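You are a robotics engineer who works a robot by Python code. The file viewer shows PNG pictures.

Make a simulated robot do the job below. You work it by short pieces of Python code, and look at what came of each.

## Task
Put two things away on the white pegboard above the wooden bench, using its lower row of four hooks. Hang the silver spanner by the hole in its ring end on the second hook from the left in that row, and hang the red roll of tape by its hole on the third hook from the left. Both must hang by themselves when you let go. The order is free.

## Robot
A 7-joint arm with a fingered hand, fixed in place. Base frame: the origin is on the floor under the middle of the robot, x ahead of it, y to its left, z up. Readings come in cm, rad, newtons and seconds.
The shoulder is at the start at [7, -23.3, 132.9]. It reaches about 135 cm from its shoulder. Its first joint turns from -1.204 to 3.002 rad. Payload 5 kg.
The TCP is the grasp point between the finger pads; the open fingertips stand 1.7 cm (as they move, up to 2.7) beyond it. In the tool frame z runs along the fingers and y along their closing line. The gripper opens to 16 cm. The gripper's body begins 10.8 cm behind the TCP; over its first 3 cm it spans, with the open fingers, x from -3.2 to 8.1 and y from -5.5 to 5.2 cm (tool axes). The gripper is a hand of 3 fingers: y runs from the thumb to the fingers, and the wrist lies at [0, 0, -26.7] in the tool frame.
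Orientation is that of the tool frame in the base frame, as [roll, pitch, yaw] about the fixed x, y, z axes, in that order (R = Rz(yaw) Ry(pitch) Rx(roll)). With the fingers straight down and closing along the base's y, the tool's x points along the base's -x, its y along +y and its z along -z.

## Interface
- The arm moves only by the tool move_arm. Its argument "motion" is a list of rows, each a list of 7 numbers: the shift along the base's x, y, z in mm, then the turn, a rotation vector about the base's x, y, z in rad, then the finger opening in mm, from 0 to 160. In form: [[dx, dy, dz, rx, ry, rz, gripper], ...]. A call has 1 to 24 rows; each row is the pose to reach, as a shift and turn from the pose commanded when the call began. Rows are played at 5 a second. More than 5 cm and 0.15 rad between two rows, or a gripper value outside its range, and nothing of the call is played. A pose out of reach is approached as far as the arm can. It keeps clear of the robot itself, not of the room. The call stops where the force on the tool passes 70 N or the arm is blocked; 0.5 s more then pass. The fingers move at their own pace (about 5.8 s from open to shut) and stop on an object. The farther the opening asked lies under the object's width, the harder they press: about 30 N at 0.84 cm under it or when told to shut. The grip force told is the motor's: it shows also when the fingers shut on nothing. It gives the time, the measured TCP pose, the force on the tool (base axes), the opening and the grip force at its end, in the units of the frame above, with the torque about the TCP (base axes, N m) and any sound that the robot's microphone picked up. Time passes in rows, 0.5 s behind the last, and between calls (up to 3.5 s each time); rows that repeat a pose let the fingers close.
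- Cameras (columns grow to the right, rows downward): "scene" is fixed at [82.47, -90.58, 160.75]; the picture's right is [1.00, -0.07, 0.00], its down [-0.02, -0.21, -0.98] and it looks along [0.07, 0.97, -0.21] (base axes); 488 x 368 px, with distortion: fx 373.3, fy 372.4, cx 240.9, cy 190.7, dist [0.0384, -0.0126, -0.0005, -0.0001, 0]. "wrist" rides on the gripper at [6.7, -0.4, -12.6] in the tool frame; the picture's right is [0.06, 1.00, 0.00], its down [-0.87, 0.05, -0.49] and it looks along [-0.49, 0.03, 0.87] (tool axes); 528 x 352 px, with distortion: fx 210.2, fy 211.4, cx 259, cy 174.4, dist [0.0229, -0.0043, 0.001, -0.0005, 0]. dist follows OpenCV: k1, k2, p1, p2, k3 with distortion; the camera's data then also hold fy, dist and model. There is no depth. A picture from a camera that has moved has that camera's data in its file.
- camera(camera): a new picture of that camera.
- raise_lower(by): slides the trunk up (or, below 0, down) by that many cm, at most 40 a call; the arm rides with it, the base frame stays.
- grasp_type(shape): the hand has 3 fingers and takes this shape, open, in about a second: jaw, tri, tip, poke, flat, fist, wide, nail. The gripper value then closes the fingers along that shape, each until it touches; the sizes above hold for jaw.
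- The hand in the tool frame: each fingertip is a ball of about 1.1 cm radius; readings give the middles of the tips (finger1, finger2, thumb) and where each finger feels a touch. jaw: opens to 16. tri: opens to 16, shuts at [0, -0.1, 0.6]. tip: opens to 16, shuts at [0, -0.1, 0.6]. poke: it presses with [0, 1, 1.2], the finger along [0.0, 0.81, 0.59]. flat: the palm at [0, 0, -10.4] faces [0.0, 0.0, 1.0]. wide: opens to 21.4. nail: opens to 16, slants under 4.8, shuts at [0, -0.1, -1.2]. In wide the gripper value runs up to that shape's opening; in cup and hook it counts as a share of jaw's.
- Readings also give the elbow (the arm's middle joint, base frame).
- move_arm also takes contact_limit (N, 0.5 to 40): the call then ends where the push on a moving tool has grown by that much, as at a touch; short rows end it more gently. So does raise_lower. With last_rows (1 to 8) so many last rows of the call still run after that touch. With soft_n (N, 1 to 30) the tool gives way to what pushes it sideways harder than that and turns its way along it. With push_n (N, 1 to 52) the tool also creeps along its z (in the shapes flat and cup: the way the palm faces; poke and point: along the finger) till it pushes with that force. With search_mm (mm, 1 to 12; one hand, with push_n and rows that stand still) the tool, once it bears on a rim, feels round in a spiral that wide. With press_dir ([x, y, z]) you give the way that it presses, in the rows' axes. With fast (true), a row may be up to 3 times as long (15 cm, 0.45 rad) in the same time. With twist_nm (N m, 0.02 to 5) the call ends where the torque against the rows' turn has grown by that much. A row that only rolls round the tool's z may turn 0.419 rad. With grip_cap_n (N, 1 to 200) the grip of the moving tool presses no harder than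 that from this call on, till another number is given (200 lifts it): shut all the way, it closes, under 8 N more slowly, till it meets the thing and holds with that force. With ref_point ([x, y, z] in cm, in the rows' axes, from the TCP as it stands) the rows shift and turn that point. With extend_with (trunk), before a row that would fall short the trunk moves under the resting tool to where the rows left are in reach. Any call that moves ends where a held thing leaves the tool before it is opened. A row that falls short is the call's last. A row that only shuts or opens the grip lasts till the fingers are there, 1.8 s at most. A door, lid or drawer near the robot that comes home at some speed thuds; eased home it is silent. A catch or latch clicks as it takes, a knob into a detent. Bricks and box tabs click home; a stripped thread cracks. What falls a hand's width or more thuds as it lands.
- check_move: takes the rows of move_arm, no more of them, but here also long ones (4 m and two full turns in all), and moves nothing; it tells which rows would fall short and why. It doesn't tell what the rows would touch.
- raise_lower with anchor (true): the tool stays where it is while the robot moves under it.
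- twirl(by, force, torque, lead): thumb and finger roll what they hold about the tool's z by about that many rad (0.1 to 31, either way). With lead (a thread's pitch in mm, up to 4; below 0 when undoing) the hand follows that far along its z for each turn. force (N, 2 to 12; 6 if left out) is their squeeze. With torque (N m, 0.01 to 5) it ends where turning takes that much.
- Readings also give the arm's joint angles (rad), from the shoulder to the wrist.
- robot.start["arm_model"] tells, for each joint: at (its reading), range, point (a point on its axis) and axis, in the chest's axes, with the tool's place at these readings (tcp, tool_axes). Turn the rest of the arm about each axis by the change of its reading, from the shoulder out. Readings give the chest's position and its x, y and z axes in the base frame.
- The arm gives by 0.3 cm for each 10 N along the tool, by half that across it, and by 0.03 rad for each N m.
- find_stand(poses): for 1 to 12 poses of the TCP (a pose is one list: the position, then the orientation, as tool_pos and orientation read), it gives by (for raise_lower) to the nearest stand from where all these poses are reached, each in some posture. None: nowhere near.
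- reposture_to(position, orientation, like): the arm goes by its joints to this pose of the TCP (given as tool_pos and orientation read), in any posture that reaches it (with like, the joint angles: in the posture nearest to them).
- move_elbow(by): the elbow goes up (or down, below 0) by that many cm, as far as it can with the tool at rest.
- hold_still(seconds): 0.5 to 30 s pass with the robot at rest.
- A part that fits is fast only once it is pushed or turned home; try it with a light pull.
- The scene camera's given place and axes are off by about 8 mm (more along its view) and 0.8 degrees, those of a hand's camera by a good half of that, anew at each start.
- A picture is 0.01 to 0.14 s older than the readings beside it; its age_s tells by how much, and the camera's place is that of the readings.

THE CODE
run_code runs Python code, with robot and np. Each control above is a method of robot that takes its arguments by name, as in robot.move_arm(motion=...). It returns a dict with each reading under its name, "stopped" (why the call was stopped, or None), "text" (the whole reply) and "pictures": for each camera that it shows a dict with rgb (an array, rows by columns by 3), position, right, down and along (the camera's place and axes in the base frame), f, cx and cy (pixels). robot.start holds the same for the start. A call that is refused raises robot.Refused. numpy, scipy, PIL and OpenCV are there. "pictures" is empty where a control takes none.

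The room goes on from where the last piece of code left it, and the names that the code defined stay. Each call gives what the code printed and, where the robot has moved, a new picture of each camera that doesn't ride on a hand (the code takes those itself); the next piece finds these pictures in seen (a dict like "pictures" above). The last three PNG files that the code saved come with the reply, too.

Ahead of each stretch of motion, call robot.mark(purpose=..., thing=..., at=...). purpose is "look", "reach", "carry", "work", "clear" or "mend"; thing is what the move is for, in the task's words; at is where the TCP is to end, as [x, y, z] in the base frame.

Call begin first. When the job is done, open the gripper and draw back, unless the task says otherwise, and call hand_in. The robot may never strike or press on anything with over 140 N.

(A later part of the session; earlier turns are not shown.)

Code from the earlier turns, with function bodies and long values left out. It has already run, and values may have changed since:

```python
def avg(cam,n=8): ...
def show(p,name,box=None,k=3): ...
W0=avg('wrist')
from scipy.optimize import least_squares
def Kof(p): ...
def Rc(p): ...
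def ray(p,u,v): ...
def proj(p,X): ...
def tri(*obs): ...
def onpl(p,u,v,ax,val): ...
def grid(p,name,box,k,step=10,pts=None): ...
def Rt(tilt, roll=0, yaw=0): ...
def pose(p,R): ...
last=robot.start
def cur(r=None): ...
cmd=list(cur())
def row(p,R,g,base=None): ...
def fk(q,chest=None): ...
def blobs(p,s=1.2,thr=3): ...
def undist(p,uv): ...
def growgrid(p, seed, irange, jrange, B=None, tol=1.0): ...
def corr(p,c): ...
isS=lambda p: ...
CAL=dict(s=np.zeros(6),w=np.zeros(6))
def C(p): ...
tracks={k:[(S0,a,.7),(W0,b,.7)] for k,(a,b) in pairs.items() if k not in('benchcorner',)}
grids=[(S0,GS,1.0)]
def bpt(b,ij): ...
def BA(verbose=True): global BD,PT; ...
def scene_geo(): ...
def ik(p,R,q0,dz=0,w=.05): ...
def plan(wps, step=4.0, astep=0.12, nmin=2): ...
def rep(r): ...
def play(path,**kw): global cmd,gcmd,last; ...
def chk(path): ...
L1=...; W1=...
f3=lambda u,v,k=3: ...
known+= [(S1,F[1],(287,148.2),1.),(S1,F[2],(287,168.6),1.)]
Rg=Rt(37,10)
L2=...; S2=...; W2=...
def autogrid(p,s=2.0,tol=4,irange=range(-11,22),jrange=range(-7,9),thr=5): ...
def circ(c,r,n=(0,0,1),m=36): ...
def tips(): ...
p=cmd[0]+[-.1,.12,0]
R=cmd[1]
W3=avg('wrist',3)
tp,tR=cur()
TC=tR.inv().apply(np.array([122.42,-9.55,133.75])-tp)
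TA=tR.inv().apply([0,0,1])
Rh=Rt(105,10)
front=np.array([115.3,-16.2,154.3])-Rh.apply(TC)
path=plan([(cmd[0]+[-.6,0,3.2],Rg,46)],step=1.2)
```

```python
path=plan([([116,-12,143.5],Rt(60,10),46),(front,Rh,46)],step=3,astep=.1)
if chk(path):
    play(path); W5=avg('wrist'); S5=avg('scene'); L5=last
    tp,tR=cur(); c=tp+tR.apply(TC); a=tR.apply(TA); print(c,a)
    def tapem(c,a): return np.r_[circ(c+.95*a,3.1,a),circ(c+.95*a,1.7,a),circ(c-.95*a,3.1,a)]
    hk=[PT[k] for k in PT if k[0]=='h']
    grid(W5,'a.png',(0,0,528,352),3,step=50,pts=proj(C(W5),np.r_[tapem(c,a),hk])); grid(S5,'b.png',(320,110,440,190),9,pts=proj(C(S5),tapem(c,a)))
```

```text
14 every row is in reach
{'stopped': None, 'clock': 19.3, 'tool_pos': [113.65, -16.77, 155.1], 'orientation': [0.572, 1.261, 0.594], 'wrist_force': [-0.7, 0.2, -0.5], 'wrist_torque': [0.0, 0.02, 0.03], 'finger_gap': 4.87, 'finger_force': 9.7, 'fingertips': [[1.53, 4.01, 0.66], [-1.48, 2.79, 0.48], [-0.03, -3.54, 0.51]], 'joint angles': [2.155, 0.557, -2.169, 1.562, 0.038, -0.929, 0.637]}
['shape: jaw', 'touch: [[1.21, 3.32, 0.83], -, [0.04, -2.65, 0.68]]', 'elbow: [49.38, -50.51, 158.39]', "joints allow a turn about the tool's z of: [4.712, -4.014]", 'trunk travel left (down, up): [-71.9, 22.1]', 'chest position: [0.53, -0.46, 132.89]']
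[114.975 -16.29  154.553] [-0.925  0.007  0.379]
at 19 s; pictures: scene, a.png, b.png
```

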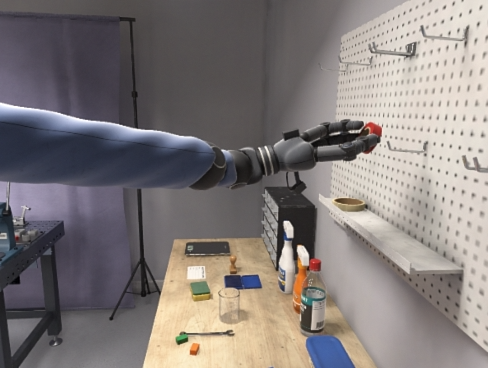

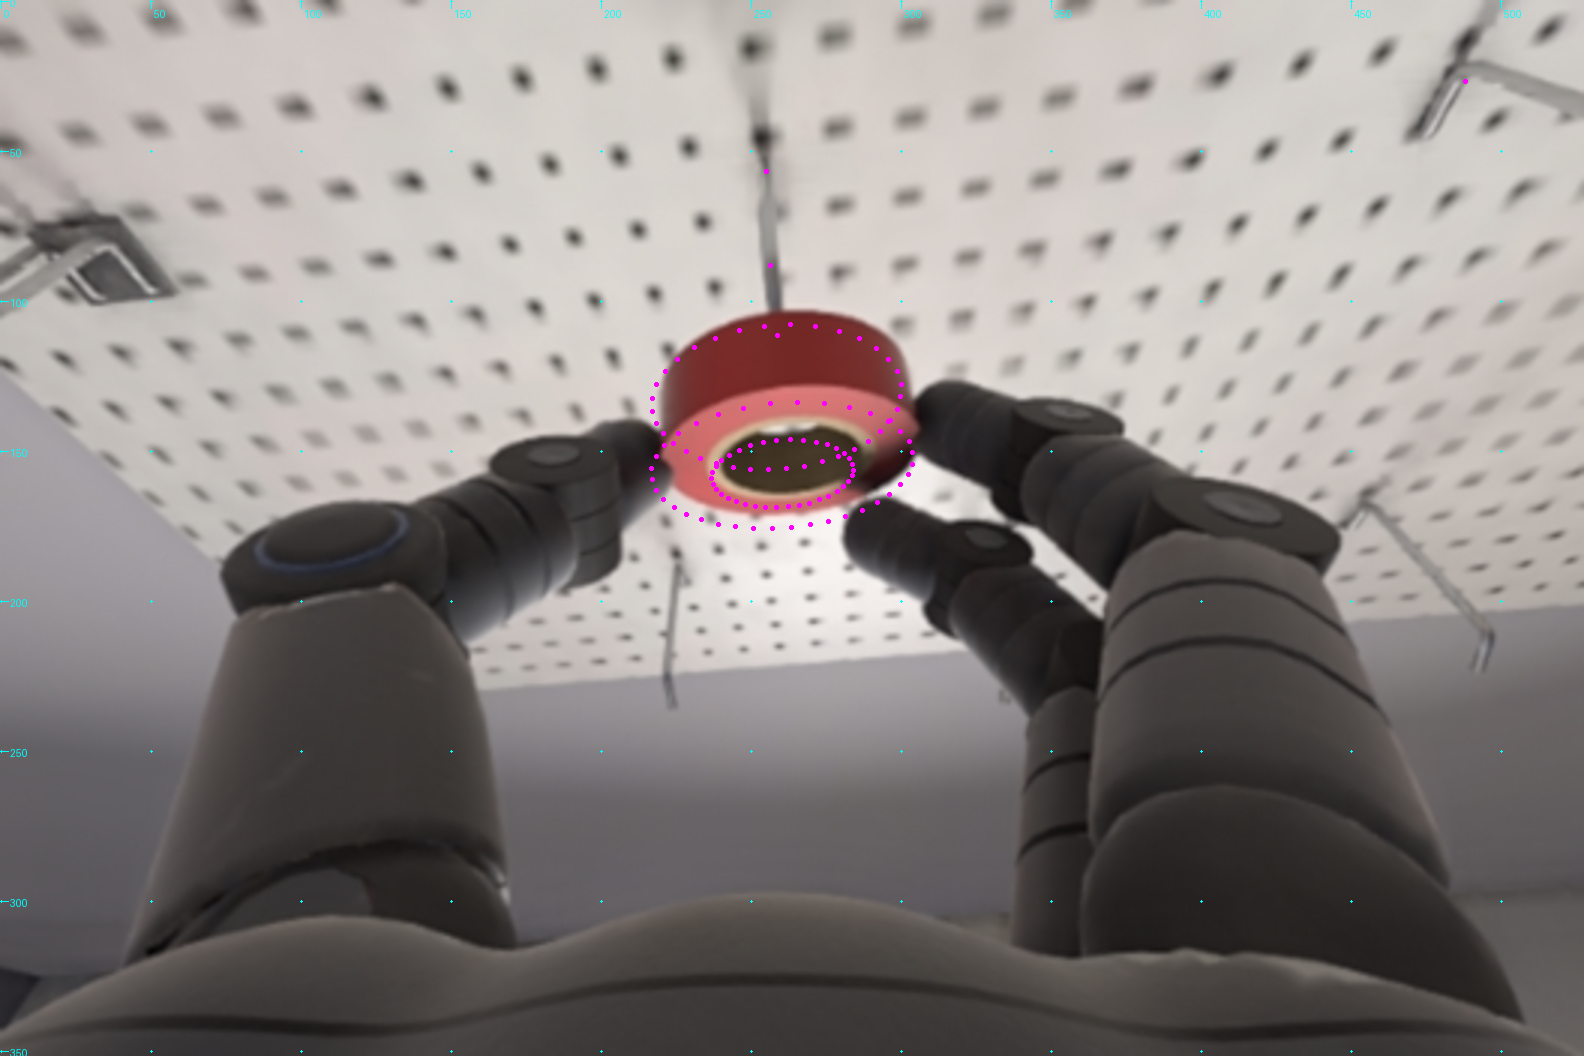

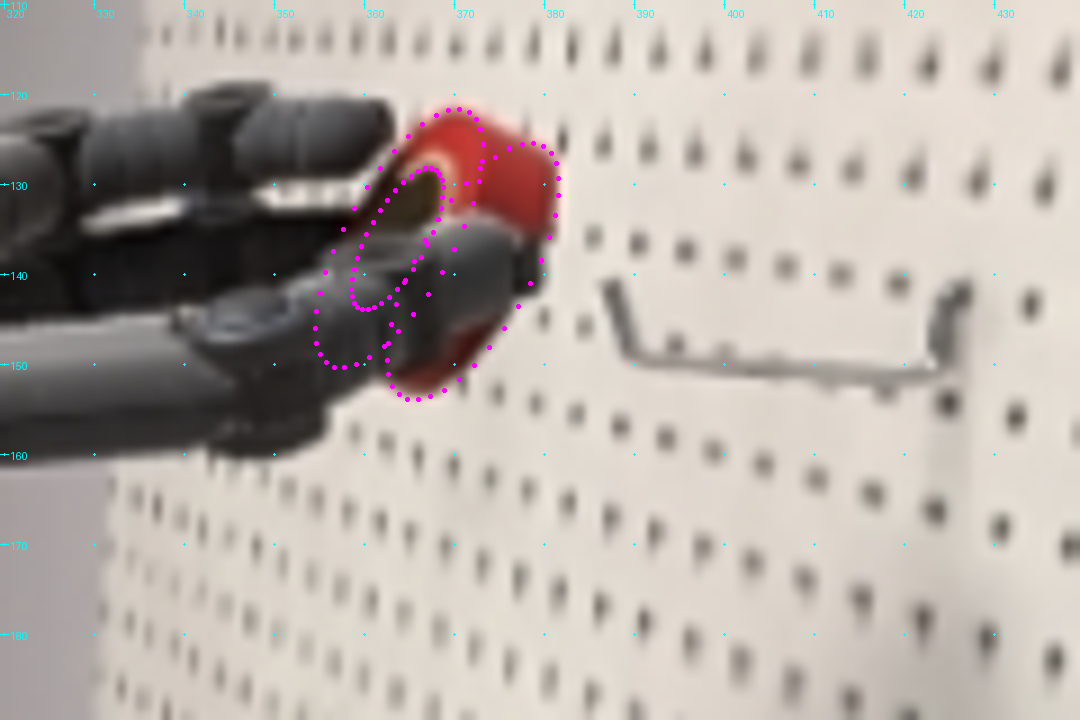

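```python
for W,L in ((W0,robot.start),(W1,L1),(W2,L2),(W5,L5)):
    p_,R_=cur(L); print(R_.inv().apply(W['position']-p_),R_.inv().apply(W['along']))
G5=autogrid(W5,s=1.6,tol=6); print(len(G5))
e=np.array(list(G5.values()))-proj(C(W5),bpt(BD,list(G5))); print(e.mean(0),e.std(0))
grids.append((W5,G5,1.0)); BA()
```

```text
[  6.644  -0.453 -12.694] [-0.49   0.029  0.871]
[  6.496  -0.376 -12.593] [-0.49   0.03   0.871]
[  6.506  -0.37  -12.549] [-0.49   0.03   0.871]
[  6.799  -0.279 -12.477] [-0.491  0.031  0.871]
125
[-0.176 -3.48 ] [0.54  0.991]
scene [ 0.359  0.452  0.095 -0.004  0.019 -0.011] wrist [-0.366  0.748 -0.465 -0.    -0.003 -0.002] +- [0.287 0.048 0.026 0.001 0.001 0.001]
board [127.731 -16.87  153.867   0.      2.538   2.533] +- [0.038 0.289 0.029 0.001 0.004 0.004]
prior  [ 0.4  0.6  0.1 -0.3  1.4 -0.8 -0.9  1.9 -0.8 -0.  -0.4 -0.3  0.  -0.
 -0.1]
k0  [0.1 1. ]
k1  [-0.2  1.2]
k2  [-0.   0.5]
k3  [-1.2 -0. ]
k4  [-1.6 -0.1]
g0  0.23
g1  0.38
g2  0.66
g3  0.56
ring [74.94  15.235 90.845] [-0.8  0.4  0.4  1.5]
jaw [89.837 15.333 90.499] [-0.4  0.3  0.2  0.7]
green [74.769 12.432 91.821] [-0.6  0.3  0.3  1. ]
orange [78.799  7.498 91.837] [-0.7  0.4  0.3  1.4]
glasstop [89.756 24.296 99.681] [-0.6  0.5  0.2  0.9]
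cap [115.588  14.383 114.47 ] [-0.7  1.1  0.2  2. ]
padcorner [104.157  45.063  90.312] [-0.2  0.2  0.1  0.4]
boardcorner [127.803  39.534 121.821] [-0.6 -0.1  1.5  2.4 -1.5 -1.8]
h3tip [119.436 -16.902 154.019] [-0.   0.2  0.   0.2]
h3bend [120.189 -16.892 152.337] [-0.   0.1  0.   0.1]
h3root [127.419 -16.92  151.965] [-0.   0.4  0.1  0.5]
h2tip [119.327   5.842 154.087] [0.  0.2 0.  0.1]
h2bend [120.148   5.854 152.36 ] [ 0.  -0.2 -0.  -0.1]
h2root [127.295   5.953 151.953] [-0.  0.  0.  0.]
tape [122.793 -10.457 134.795] [-0.3  0.2  0.5 -0.6 -0.3  0.4]
at 19 s; pictures: none, as the robot has not moved
```

```python
VN={}
def C(p):
    q=corr(p,CAL['s'] if isS(p) else CAL['w']+VN.get(id(p),0)); return q
def C0(p): return corr(p,CAL['w'])
def BA(verbose=True):
    global BD,PT
    names=list(tracks); X0=[tri(*[(C(p),*uv) for p,uv,s in tracks[k]])[0] for k in names]
    views=list({id(p):0 for p in [g[0] for g in grids]+[o[0] for t in tracks.values() for o in t] if not isS(p)}); nv=len(views); o=18+6*nv
    x0=np.r_[CAL['s'],CAL['w'],BD,np.zeros(6*nv),np.ravel(X0)]
    def res(x,parts=False):
        cache={}
        def cc(p):
            if id(p) not in cache:
                if isS(p): cache[id(p)]=corr(p,x[:6])
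                else: i=views.index(id(p)); cache[id(p)]=corr(p,x[6:12]+x[18+6*i:24+6*i])
            return cache[id(p)]
        r={'prior':np.r_[x[:3]/[.8,.8,1.5],x[3:6]/.014,x[6:9]/[.3,.3,.5],x[9:12]/.008,x[15]/.02,(x[16]-2.54)/.005,(x[17]-2.54)/.005]}
        for i in range(nv): r['v%d'%i]=x[18+6*i:24+6*i]/[.1,.1,.1,.003,.003,.003]
        for n,(p,X,uv,s) in enumerate(known): r['k%d'%n]=(proj(cc(p),X)-uv)/s
        for n,(p,X,uv,s) in enumerate(knownW): r['kw%d'%n]=(proj(corr(p,x[6:12]),X)-uv)/s
        for n,(p,G,s) in enumerate(grids): r['g%d'%n]=((proj(cc(p),bpt(x[12:18],list(G)))-np.array(list(G.values())))/s).ravel()
        for n,k in enumerate(names): r[k]=np.concatenate([(proj(cc(p),x[o+3*n:o+3+3*n])-uv)/s for p,uv,s in tracks[k]])
        return r if parts else np.concatenate(list(r.values()))
    so=least_squares(res,x0,loss='soft_l1',f_scale=2,x_scale='jac'); x=so.x
    sd=np.sqrt(np.diag(np.linalg.inv(so.jac.T@so.jac)))
    CAL['s']=x[:6];CAL['w']=x[6:12];BD=x[12:18];PT={k:x[o+3*n:o+3+3*n] for n,k in enumerate(names)}
    for i,v in enumerate(views): VN[v]=x[18+6*i:24+6*i]
    print('scene',x[:6],'wrist',x[6:12],'+-',sd[6:12]);print('board',BD,'+-',sd[12:18])
    if verbose:
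        for k,v in res(x,True).items(): print(k,PT.get(k,''),v.round(1) if len(v)<16 else round(float(np.sqrt((v**2).mean())),2))
knownW=[]
p_,R_=cur(L2); F=p_+R_.apply(L2['fingertips'])
knownW+=[(W2,F[0],f3(1010,429),3.),(W2,F[1],f3(981,541),3.),(W2,F[2],f3(549,463),3.)]
known+=[(S2,F[0],(358.8,199),1.)]
BA()
def tapefit(W,S,c,a):
    pass
# held tape: top-face hole middle seen in both cameras
X,e=tri((C(W5),263.3,151.8),(C(S5),363.6,136.2)); print('held top',X,e,'model',c+.95*a)
```

```text
scene [ 0.419  0.547  0.528 -0.004  0.016 -0.012] wrist [ 0.079  0.487 -0.666 -0.003 -0.001 -0.002] +- [0.113 0.091 0.1   0.003 0.003 0.002]
board [127.612 -16.352 153.746   0.003   2.542   2.536] +- [0.108 0.139 0.077 0.003 0.004 0.004]
prior  [ 0.5  0.7  0.4 -0.3  1.2 -0.8  0.3  1.6 -1.3 -0.4 -0.1 -0.3  0.2  0.4
 -0.8]
v0  [ 1.  -0.4  0.3  0.5 -0.8 -0.6]
v1  [-0.   0.   0.4  0.3  0.2 -0.1]
v2  [-0.7  1.3 -0.6 -0.4  0.1  1.1]
v3  [ 0.2  0.2 -0.1 -0.8  0.6 -0.3]
k0  [0.4 0.4]
k1  [0.2 0.7]
k2  [-0.  -0.3]
k3  [-0.1 -0.3]
k4  [-0.6 -0.4]
k5  [-0.9  0. ]
kw0  [ 0.1 -0.4]
kw1  [-0.2 -0.3]
kw2  [-0.5 -0.4]
g0  0.22
g1  0.28
g2  0.63
g3  0.49
ring [74.86  16.064 90.511] [-0.3  0.2  0.1  0.5]
jaw [89.82  16.189 90.215] [ 0.2 -0.2 -0.1 -0.4]
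green [74.704 13.229 91.508] [ 0. -0. -0. -0.]
orange [78.743  8.285 91.516] [-0.2  0.1  0.1  0.3]
glasstop [89.727 25.203 99.454] [ 0.1 -0.1 -0.  -0.1]
cap [115.616  15.276 114.352] [-0.3  0.4  0.1  0.6]
padcorner [104.178  46.19   90.081] [ 0.4 -0.4 -0.1 -0.7]
boardcorner [127.819  40.4   121.734] [-0.  -0.5  0.5  0.3 -0.6 -0.7]
h3tip [119.351 -16.346 153.883] [-0.   0.2  0.   0.2]
h3bend [120.102 -16.336 152.195] [-0.   0.2  0.   0.2]
h3root [127.331 -16.356 151.834] [-0.   0.5  0.1  0.6]
h2tip [119.2     6.461 153.92 ] [0.  0.5 0.  0.3]
h2bend [120.017   6.468 152.192] [-0.   0.2  0.   0.1]
h2root [127.161   6.565 151.806] [-0.   0.3  0.   0.2]
tape [122.664  -9.928 134.644] [-0.5  0.5  0.3 -0.3 -0.1  0.4]
held top [114.365 -16.256 154.838] [np.float64(0.01), np.float64(0.01)] model [114.096 -16.283 154.913]
at 19 s; pictures: none, as the robot has not moved
```

```python
c=X-.95*a; off=cmd[0]-c
path=plan([(off+[118.2,-16.35,153.65],Rh,46),(off+[120.3,-16.35,152.75],Rh,46),(off+[123.2,-16.35,151.5],Rh,46),(off+[123.6,-16.35,150.95],Rh,46)],step=.9)
if chk(path):
    play(path,contact_limit=2.5); W6=avg('wrist',4); S6=avg('scene',4)
    show(W6,'a.png',k=2); grid(S6,'b.png',(340,110,460,190),9)
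```

```text
12 every row is in reach
{'stopped': 'stopped in row 12: the held thing left the tool; the commanded pose is now the measured one', 'clock': 23.3, 'tool_pos': [121.99, -16.84, 151.65], 'orientation': [0.577, 1.262, 0.597], 'wrist_force': [0.1, -1.0, 0.2], 'wrist_torque': [-0.01, -0.05, -0.04], 'finger_gap': 4.62, 'finger_force': 0.1, 'fingertips': [[1.48, 3.3, 0.55], [-1.45, 3.43, 0.59], [0.03, -3.37, 0.48]], 'joint angles': [2.03, 0.48, -2.142, 1.335, 0.119, -0.822, 0.583]}
['shape: jaw', 'elbow: [53.99, -46.59, 153.89]', "joints allow a turn about the tool's z of: [4.887, -4.014]", 'trunk travel left (down, up): [-71.9, 22.1]', 'chest position: [0.76, -0.42, 132.82]', 'stopped in row 12: the held thing left the tool; the commanded pose is now the measured one']
at 24 s; pictures: scene, a.png, b.png
```

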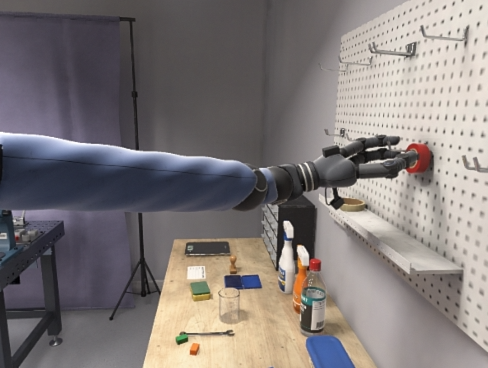

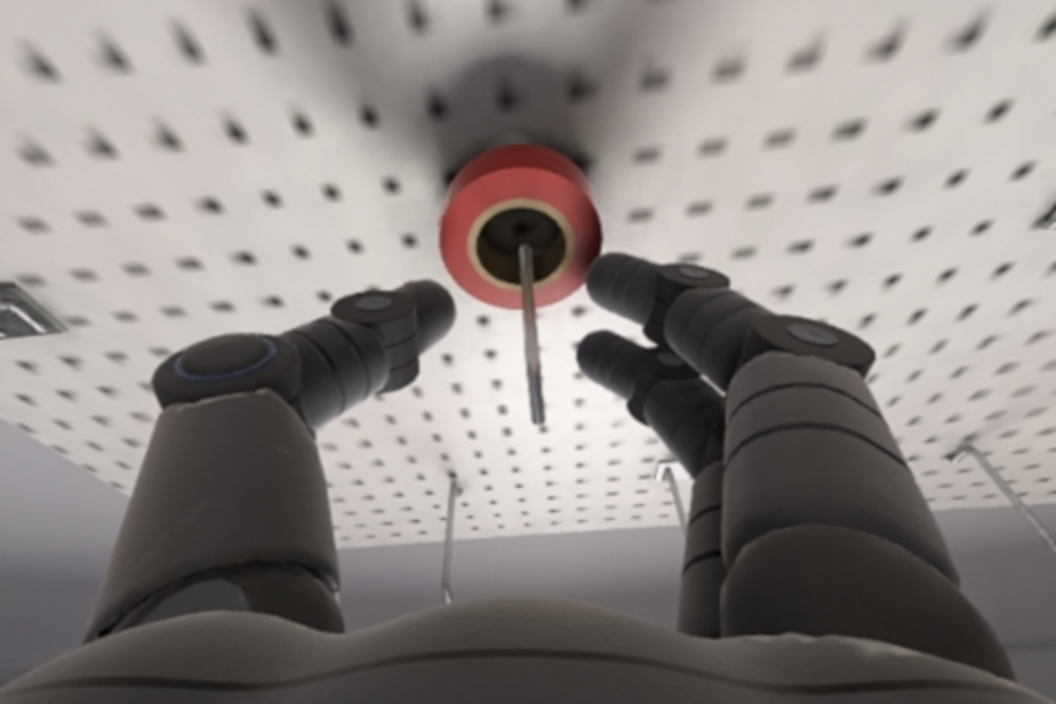

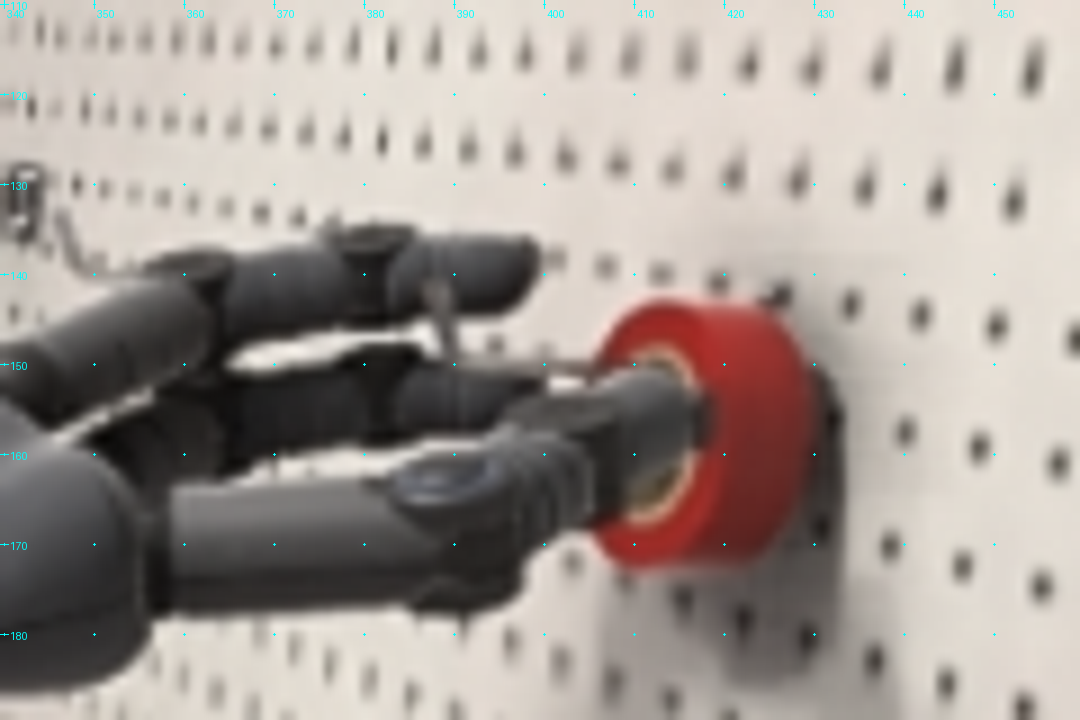

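```python
gcmd=46
path=plan([([115,-16.8,151.5],Rt(102,10),60),([108,-15,149.5],Rt(90,8),75)],step=3)
hover=np.array([82.3,16.1,100.5])
if chk(path+[(np.array([92,-2,132.]),Rt(50,4),60),(np.array([83,14,110.]),Rt(8),35),(hover,Rt(0),30),(hover-[0,0,9],Rt(0),30)]):
    robot.mark(purpose='clear',thing='red roll of tape',at=[108,-15,149.5]); play(path)
    robot.mark(purpose='reach',thing='silver spanner',at=[82.3,16.1,91])
    last=robot.grasp_type(shape='nail'); rep(last); gcmd=160.
    W7=avg('wrist'); S7=avg('scene'); L7=last
    hk=[PT[k] for k in PT if k[0]=='h']
    grid(W7,'a.png',(0,0,528,352),3,step=50,pts=proj(C(W7),hk)); grid(S7,'b.png',(320,110,440,190),9)
```

```text
11 every row is in reach
{'stopped': None, 'clock': 25.4, 'tool_pos': [108.03, -15.13, 149.69], 'orientation': [1.52, 1.429, 1.523], 'wrist_force': [0.4, 0.3, 0.6], 'wrist_torque': [-0.02, -0.05, 0.0], 'finger_gap': 7.42, 'finger_force': 0.0, 'fingertips': [[1.49, 4.78, 0.64], [-1.49, 4.78, 0.57], [0.02, -4.86, 0.55]], 'joint angles': [2.087, 0.641, -1.895, 1.709, -0.49, -0.901, 0.805]}
['shape: jaw', 'elbow: [48.61, -54.09, 155.4]', "joints allow a turn about the tool's z of: [5.061, -4.363]", 'trunk travel left (down, up): [-71.9, 22.1]', 'chest position: [0.72, -0.59, 132.82]']
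{'stopped': None, 'clock': 26.3, 'tool_pos': [107.93, -15.07, 149.69], 'orientation': [1.526, 1.428, 1.527], 'wrist_force': [0.7, 0.7, -0.7], 'wrist_torque': [0.0, 0.0, 0.01], 'finger_gap': 15.93, 'finger_force': 0.0, 'fingertips': [[1.45, 8.86, 0.78], [-1.58, 8.89, 0.73], [0.03, -9.02, 0.43]], 'joint angles': [2.087, 0.639, -1.892, 1.71, -0.494, -0.902, 0.808]}
['shape: nail', 'elbow: [48.61, -54.09, 155.4]', 'trunk travel left (down, up): [-71.9, 22.1]', 'chest position: [0.72, -0.59, 132.82]']
at 26 s; pictures: scene, a.png, b.png
```

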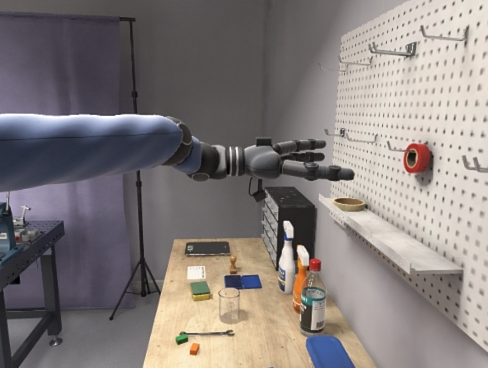

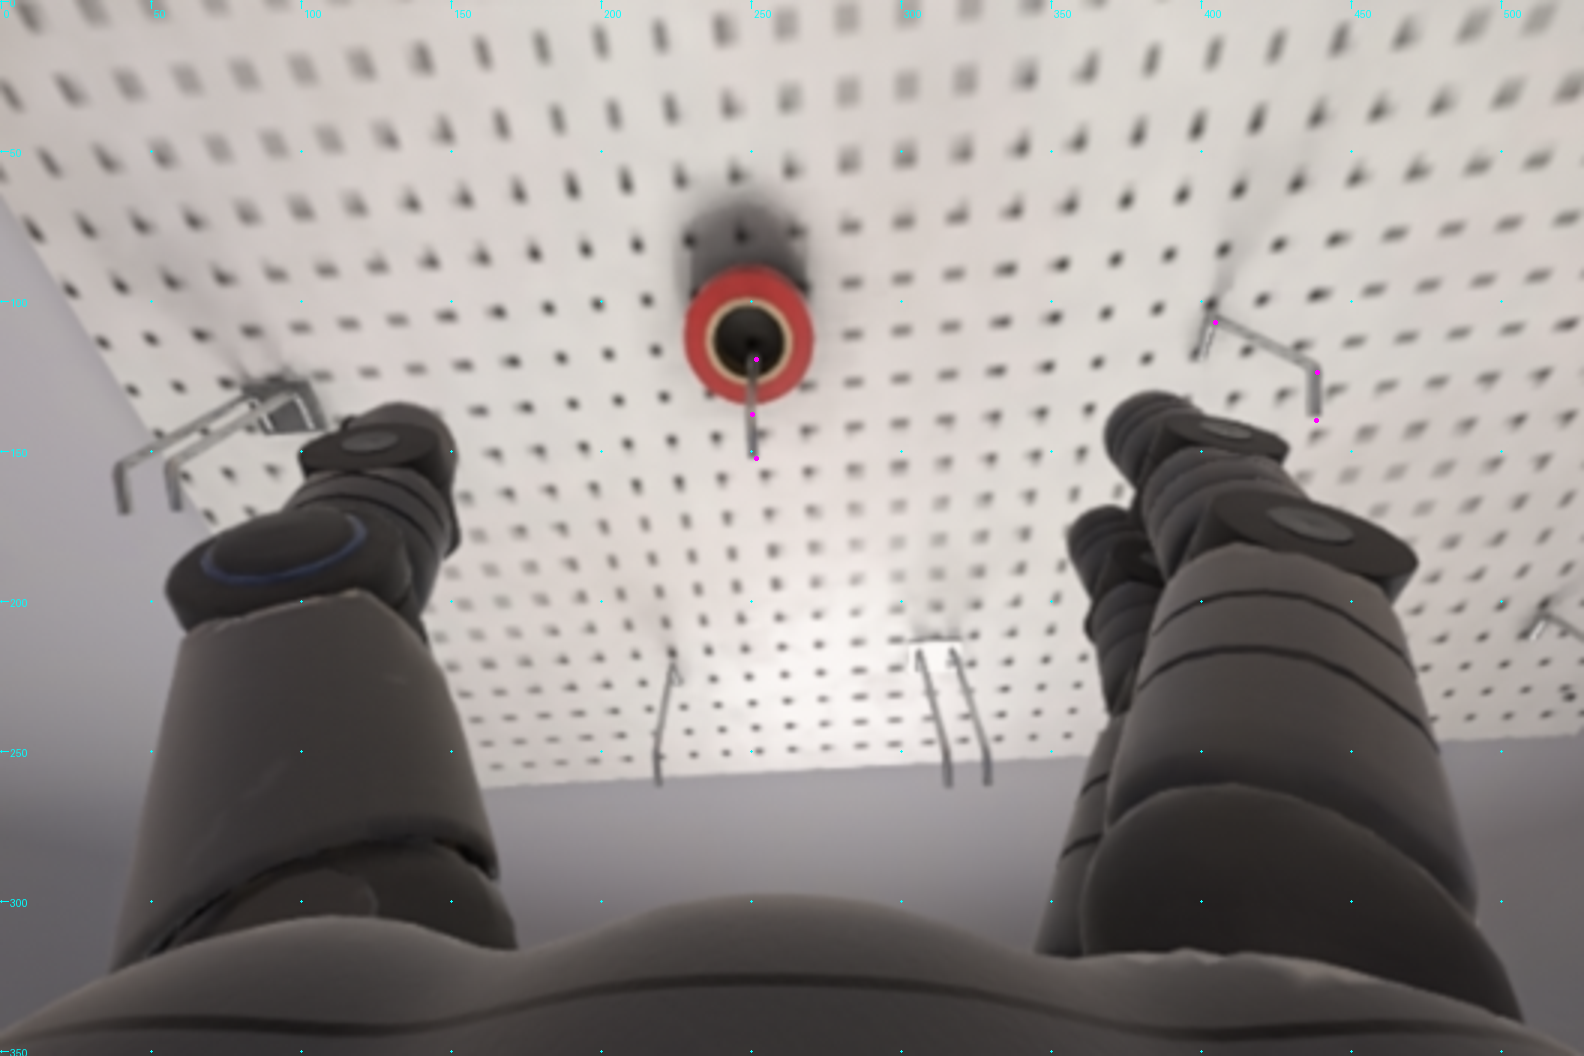

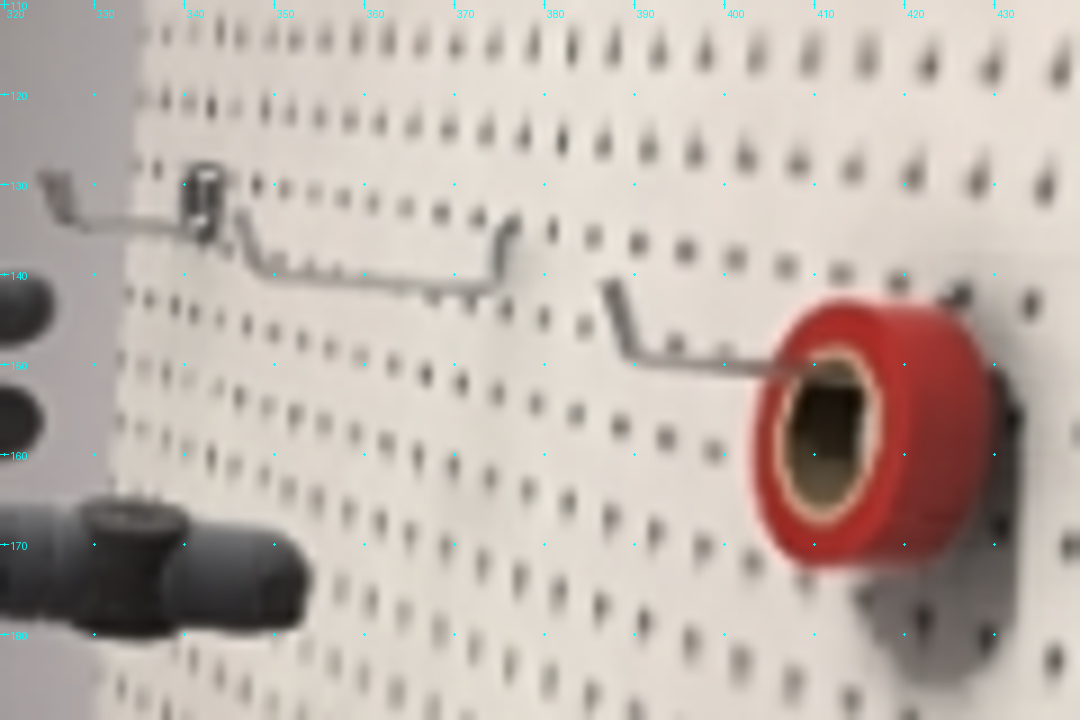

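```python
G7=autogrid(W7,s=1.4,tol=4); grids.append((W7,G7,1.0))
tracks['h2tip'].append((W7,f3(1315,413),.6));tracks['h2bend'].append((W7,f3(1316,368),.6));tracks['h2root'].append((W7,f3(1213,317),.8))
tracks['h3tip'].append((W7,f3(752,454),.6))
hover=np.array([82.3,16.1,101.])
path=plan([([93,0,131],Rt(45,4),85),([83.5,14,111],Rt(8),35),(hover,Rt(0),26)],step=3.3,astep=.1)
if chk(path):
    play(path); W8=avg('wrist'); S8=avg('scene'); L8=last
    grid(W8,'a.png',(0,0,528,352),3,step=50,pts=proj(C(W8),[PT[k] for k in ('ring','jaw','green','orange','glasstop')])); grid(S8,'b.png',(160,240,260,360),8,pts=proj(C(S8),tips()))
```

```text
22 every row is in reach
{'stopped': None, 'clock': 31.7, 'tool_pos': [82.18, 15.92, 101.09], 'orientation': [3.139, 0.001, -3.14], 'wrist_force': [0.5, 0.6, -0.1], 'wrist_torque': [0.0, -0.04, -0.01], 'finger_gap': 2.54, 'finger_force': 0.0, 'fingertips': [[1.45, 2.49, -1.08], [-1.52, 2.36, -1.15], [-0.02, -2.54, -1.24]], 'joint angles': [1.89, 0.009, -1.995, 1.37, -1.216, 0.387, 1.363]}
['shape: nail', 'elbow: [60.74, -20.29, 149.0]', "joints allow a turn about the tool's z of: [1.745, -4.712]", 'trunk travel left (down, up): [-71.9, 22.1]', 'chest position: [0.67, -0.12, 132.76]']
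at 32 s; pictures: scene, a.png, b.png
```

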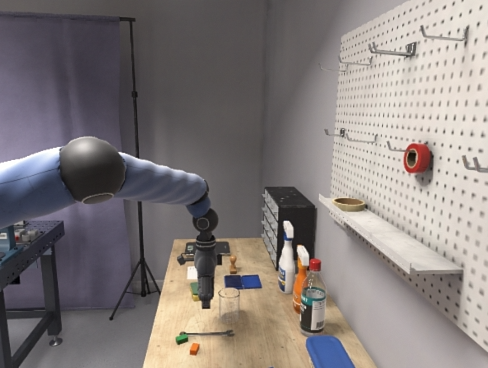

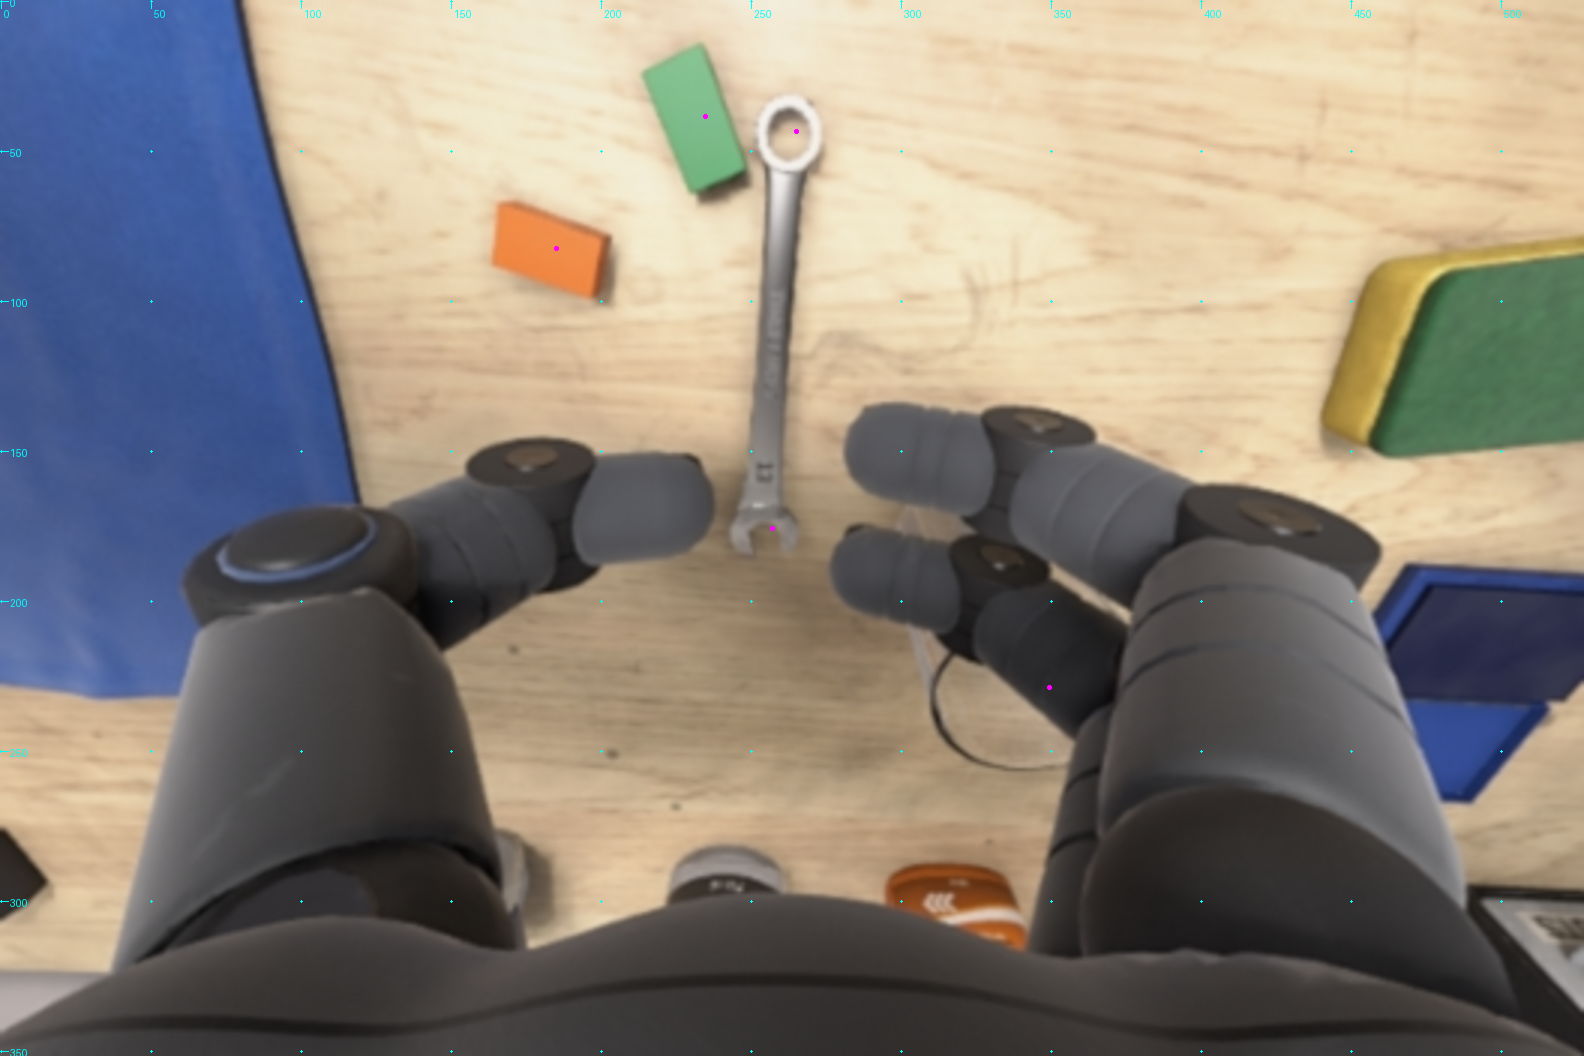

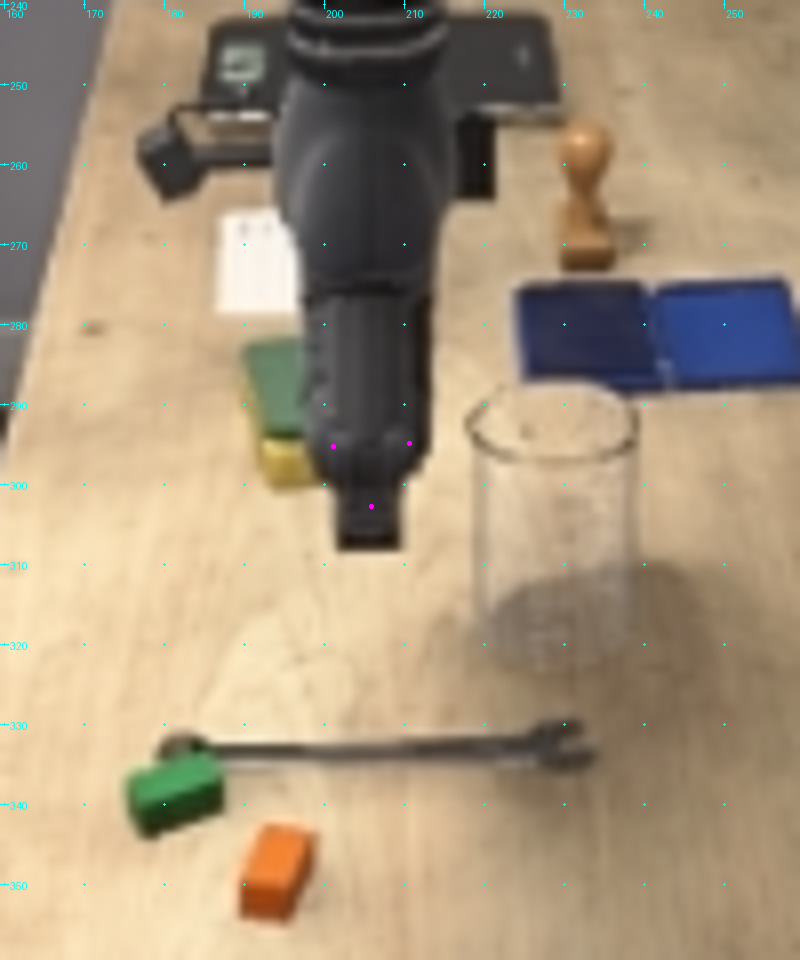

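```python
tracks['ring'].append((W8,f3(789,133.5),.5)); tracks['jaw'].append((W8,f3(764,531),1.)); tracks['green'].append((W8,f3(695,119),1.)); tracks['orange'].append((W8,f3(549,250),1.))
BA(False); print({k:PT[k] for k in PT})
grid(W8,'a.png',(235,25,290,75),16); grid(W8,'b.png',(225,20,295,195),6)
Q=C(W8)
for z in (90.3,90.7):
    print(z,[onpl(Q,*f3(*uv),2,z) for uv in [(789,133.5),(784,200),(775,320),(767,440),(764,531),(760,320),(791,320)]])
```

```text
scene [ 0.526  0.565  0.525 -0.004  0.016 -0.012] wrist [ 0.088  0.542 -0.682 -0.002 -0.002 -0.002] +- [0.112 0.081 0.091 0.002 0.002 0.002]
board [127.641 -16.397 153.742   0.003   2.545   2.534] +- [0.104 0.133 0.072 0.002 0.004 0.004]
{'ring': array([74.937, 15.881, 90.606]), 'jaw': array([89.853, 15.885, 90.414]), 'green': array([74.788, 12.98 , 91.651]), 'orange': array([78.793,  8.092, 91.634]), 'glasstop': array([89.76 , 25.004, 99.548]), 'cap': array([115.606,  15.082, 114.437]), 'padcorner': array([104.165,  45.897,  90.228]), 'boardcorner': array([127.748,  40.224, 121.807]), 'h3tip': array([119.399, -16.427, 153.863]), 'h3bend': array([120.144, -16.377, 152.195]), 'h3root': array([127.365, -16.397, 151.831]), 'h2tip': array([119.266,   6.497, 153.89 ]), 'h2bend': array([119.968,   6.461, 152.199]), 'h2root': array([127.223,   6.587, 151.777]), 'tape': array([122.702,  -9.961, 134.634])}
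90.3 [array([74.928, 15.885, 90.3  ]), array([76.845, 15.855, 90.3  ]), array([80.817, 15.794, 90.3  ]), array([85.607, 15.763, 90.3  ]), array([89.932, 15.874, 90.3  ]), array([80.853, 15.233, 90.3  ]), array([80.778, 16.392, 90.3  ])]
90.7 [array([74.941, 15.879, 90.7  ]), array([76.827, 15.85 , 90.7  ]), array([80.733, 15.79 , 90.7  ]), array([85.445, 15.76 , 90.7  ]), array([89.698, 15.868, 90.7  ]), array([80.769, 15.238, 90.7  ]), array([80.695, 16.378, 90.7  ])]
at 32 s; pictures: a.png, b.png
```

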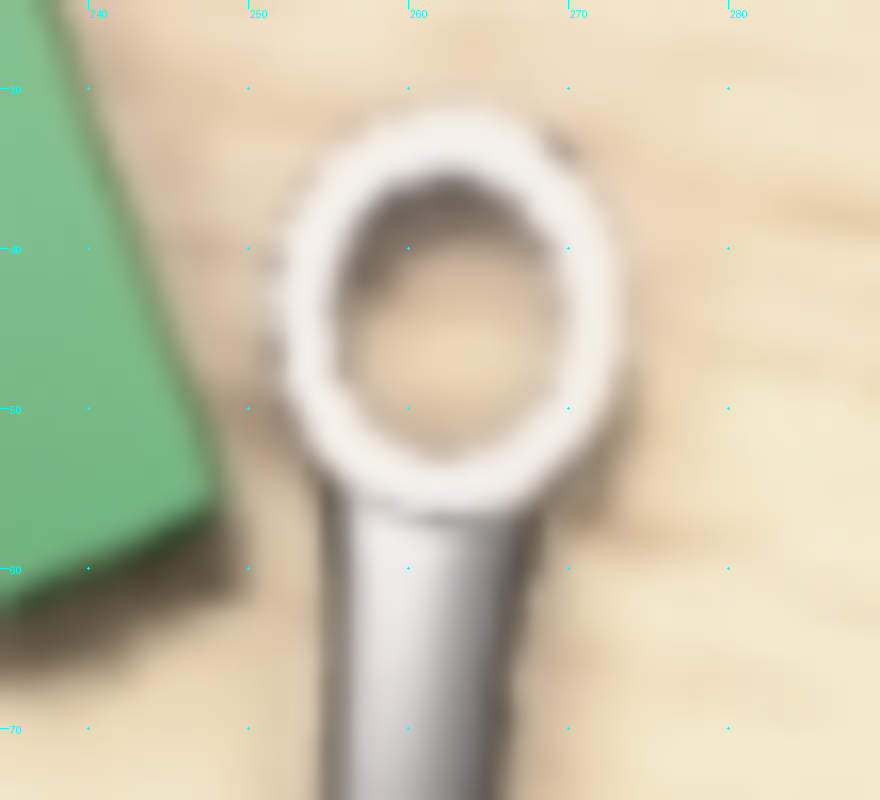

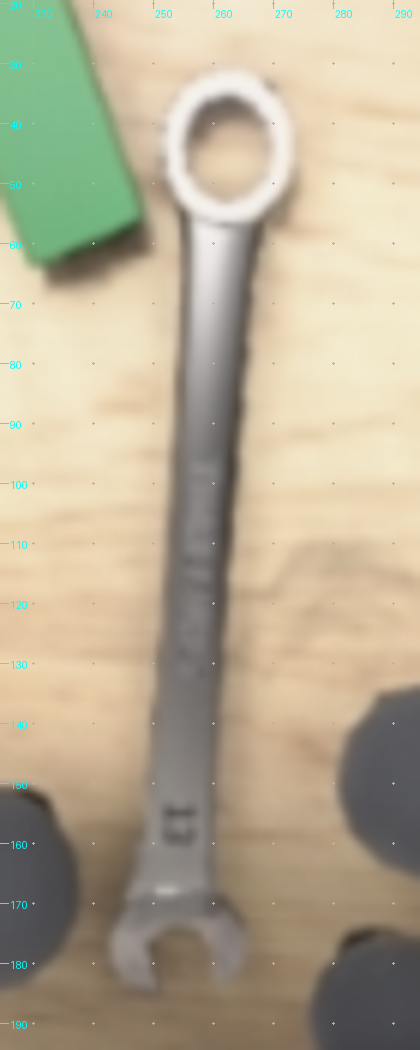

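```python
def truetcp(W,L):
    p_,R_=cur(L); return (np.array(W['position'])-R_.apply([6.62,-.37,-12.58])+p_)/2
t8=truetcp(W8,L8); Q0=C0(W8); sh=onpl(Q0,*f3(773,350),2,90.5); print(t8,sh)
Rs=Rt(0,0,-.6); tgt=cmd[0]+np.array([81.9,sh[1]+.05,91.2])-t8
path=plan([(tgt+[0,0,4],Rs,23),(tgt,Rs,22)],step=1.5)
if chk(path):
    play(path,contact_limit=3); W9=avg('wrist',4); S9=avg('scene',4); L9=last
    show(W9,'a.png',k=2); grid(S9,'b.png',(160,270,260,360),8)
```

```text
[ 82.216  15.887 101.144] [81.91  15.757 90.5  ]
9 every row is in reach
{'stopped': None, 'clock': 36.1, 'tool_pos': [81.89, 15.88, 91.11], 'orientation': [3.138, -0.001, 3.135], 'wrist_force': [1.6, 0.0, -0.5], 'wrist_torque': [0.02, 0.02, 0.0], 'finger_gap': 2.35, 'finger_force': 0.0, 'fingertips': [[1.53, 2.2, -1.17], [-1.52, 2.25, -1.22], [-0.01, -2.2, -1.34]], 'joint angles': [1.775, -0.005, -2.04, 1.351, -1.148, 0.295, 1.377]}
['shape: nail', 'elbow: [62.31, -19.35, 142.7]', "joints allow a turn about the tool's z of: [1.745, -4.712]", 'trunk travel left (down, up): [-71.9, 22.1]', 'chest position: [0.7, -0.18, 132.79]']
at 36 s; pictures: scene, a.png, b.png
```

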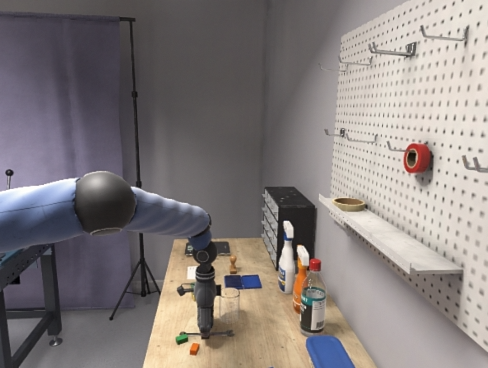

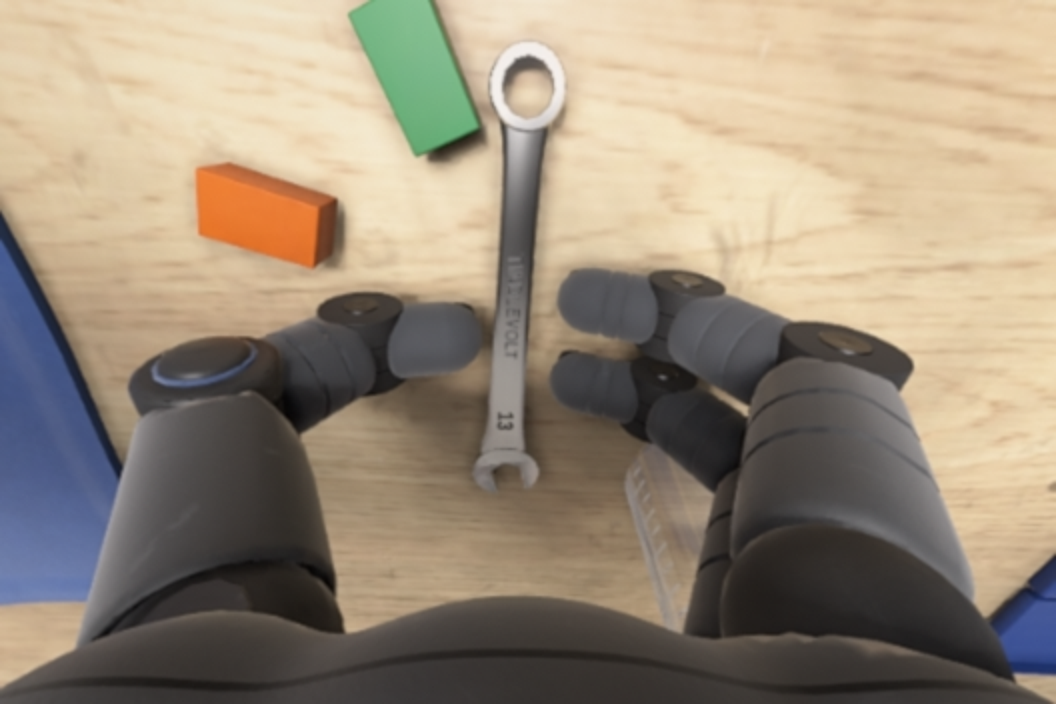

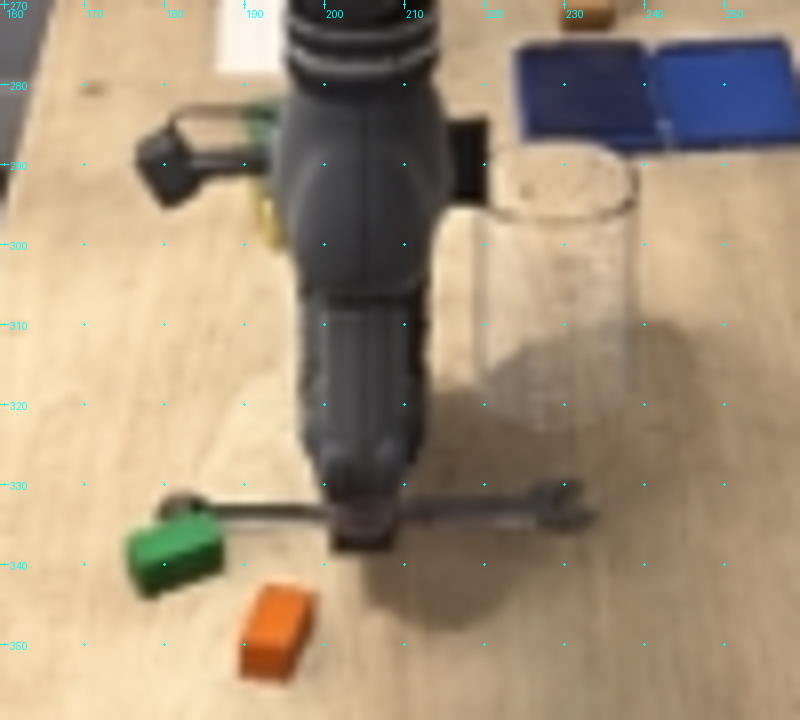

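```python
r=robot.move_arm(motion=[[0,-1,-3,0,0,0,22]]+[[0,-1,-5,0,0,0,22]]*5,push_n=3); last=r; rep(r); cmd=list(cur()); print(tips())
W10=avg('wrist',4); show(W10,'a.png',k=2)
```

```text
{'stopped': None, 'clock': 37.8, 'tool_pos': [81.94, 15.89, 89.95], 'orientation': [3.138, -0.001, 3.135], 'wrist_force': [-0.7, 0.3, 0.0], 'wrist_torque': [0.0, 0.02, 0.02], 'finger_gap': 2.35, 'finger_force': 0.0, 'fingertips': [[1.53, 2.2, -1.17], [-1.52, 2.25, -1.22], [-0.01, -2.2, -1.34]], 'joint angles': [1.761, -0.005, -2.044, 1.344, -1.143, 0.283, 1.374]}
['mean force: [0.07, 0.09, -0.21]', 'shape: nail', 'elbow: [62.5, -19.65, 141.69]', "joints allow a turn about the tool's z of: [1.745, -4.712]", 'trunk travel left (down, up): [-71.9, 22.1]', 'chest position: [0.69, -0.2, 132.79]']
[[80.426 18.096 91.129]
 [83.476 18.126 91.177]
 [81.937 13.685 91.282]]
at 38 s; pictures: scene, a.png
```

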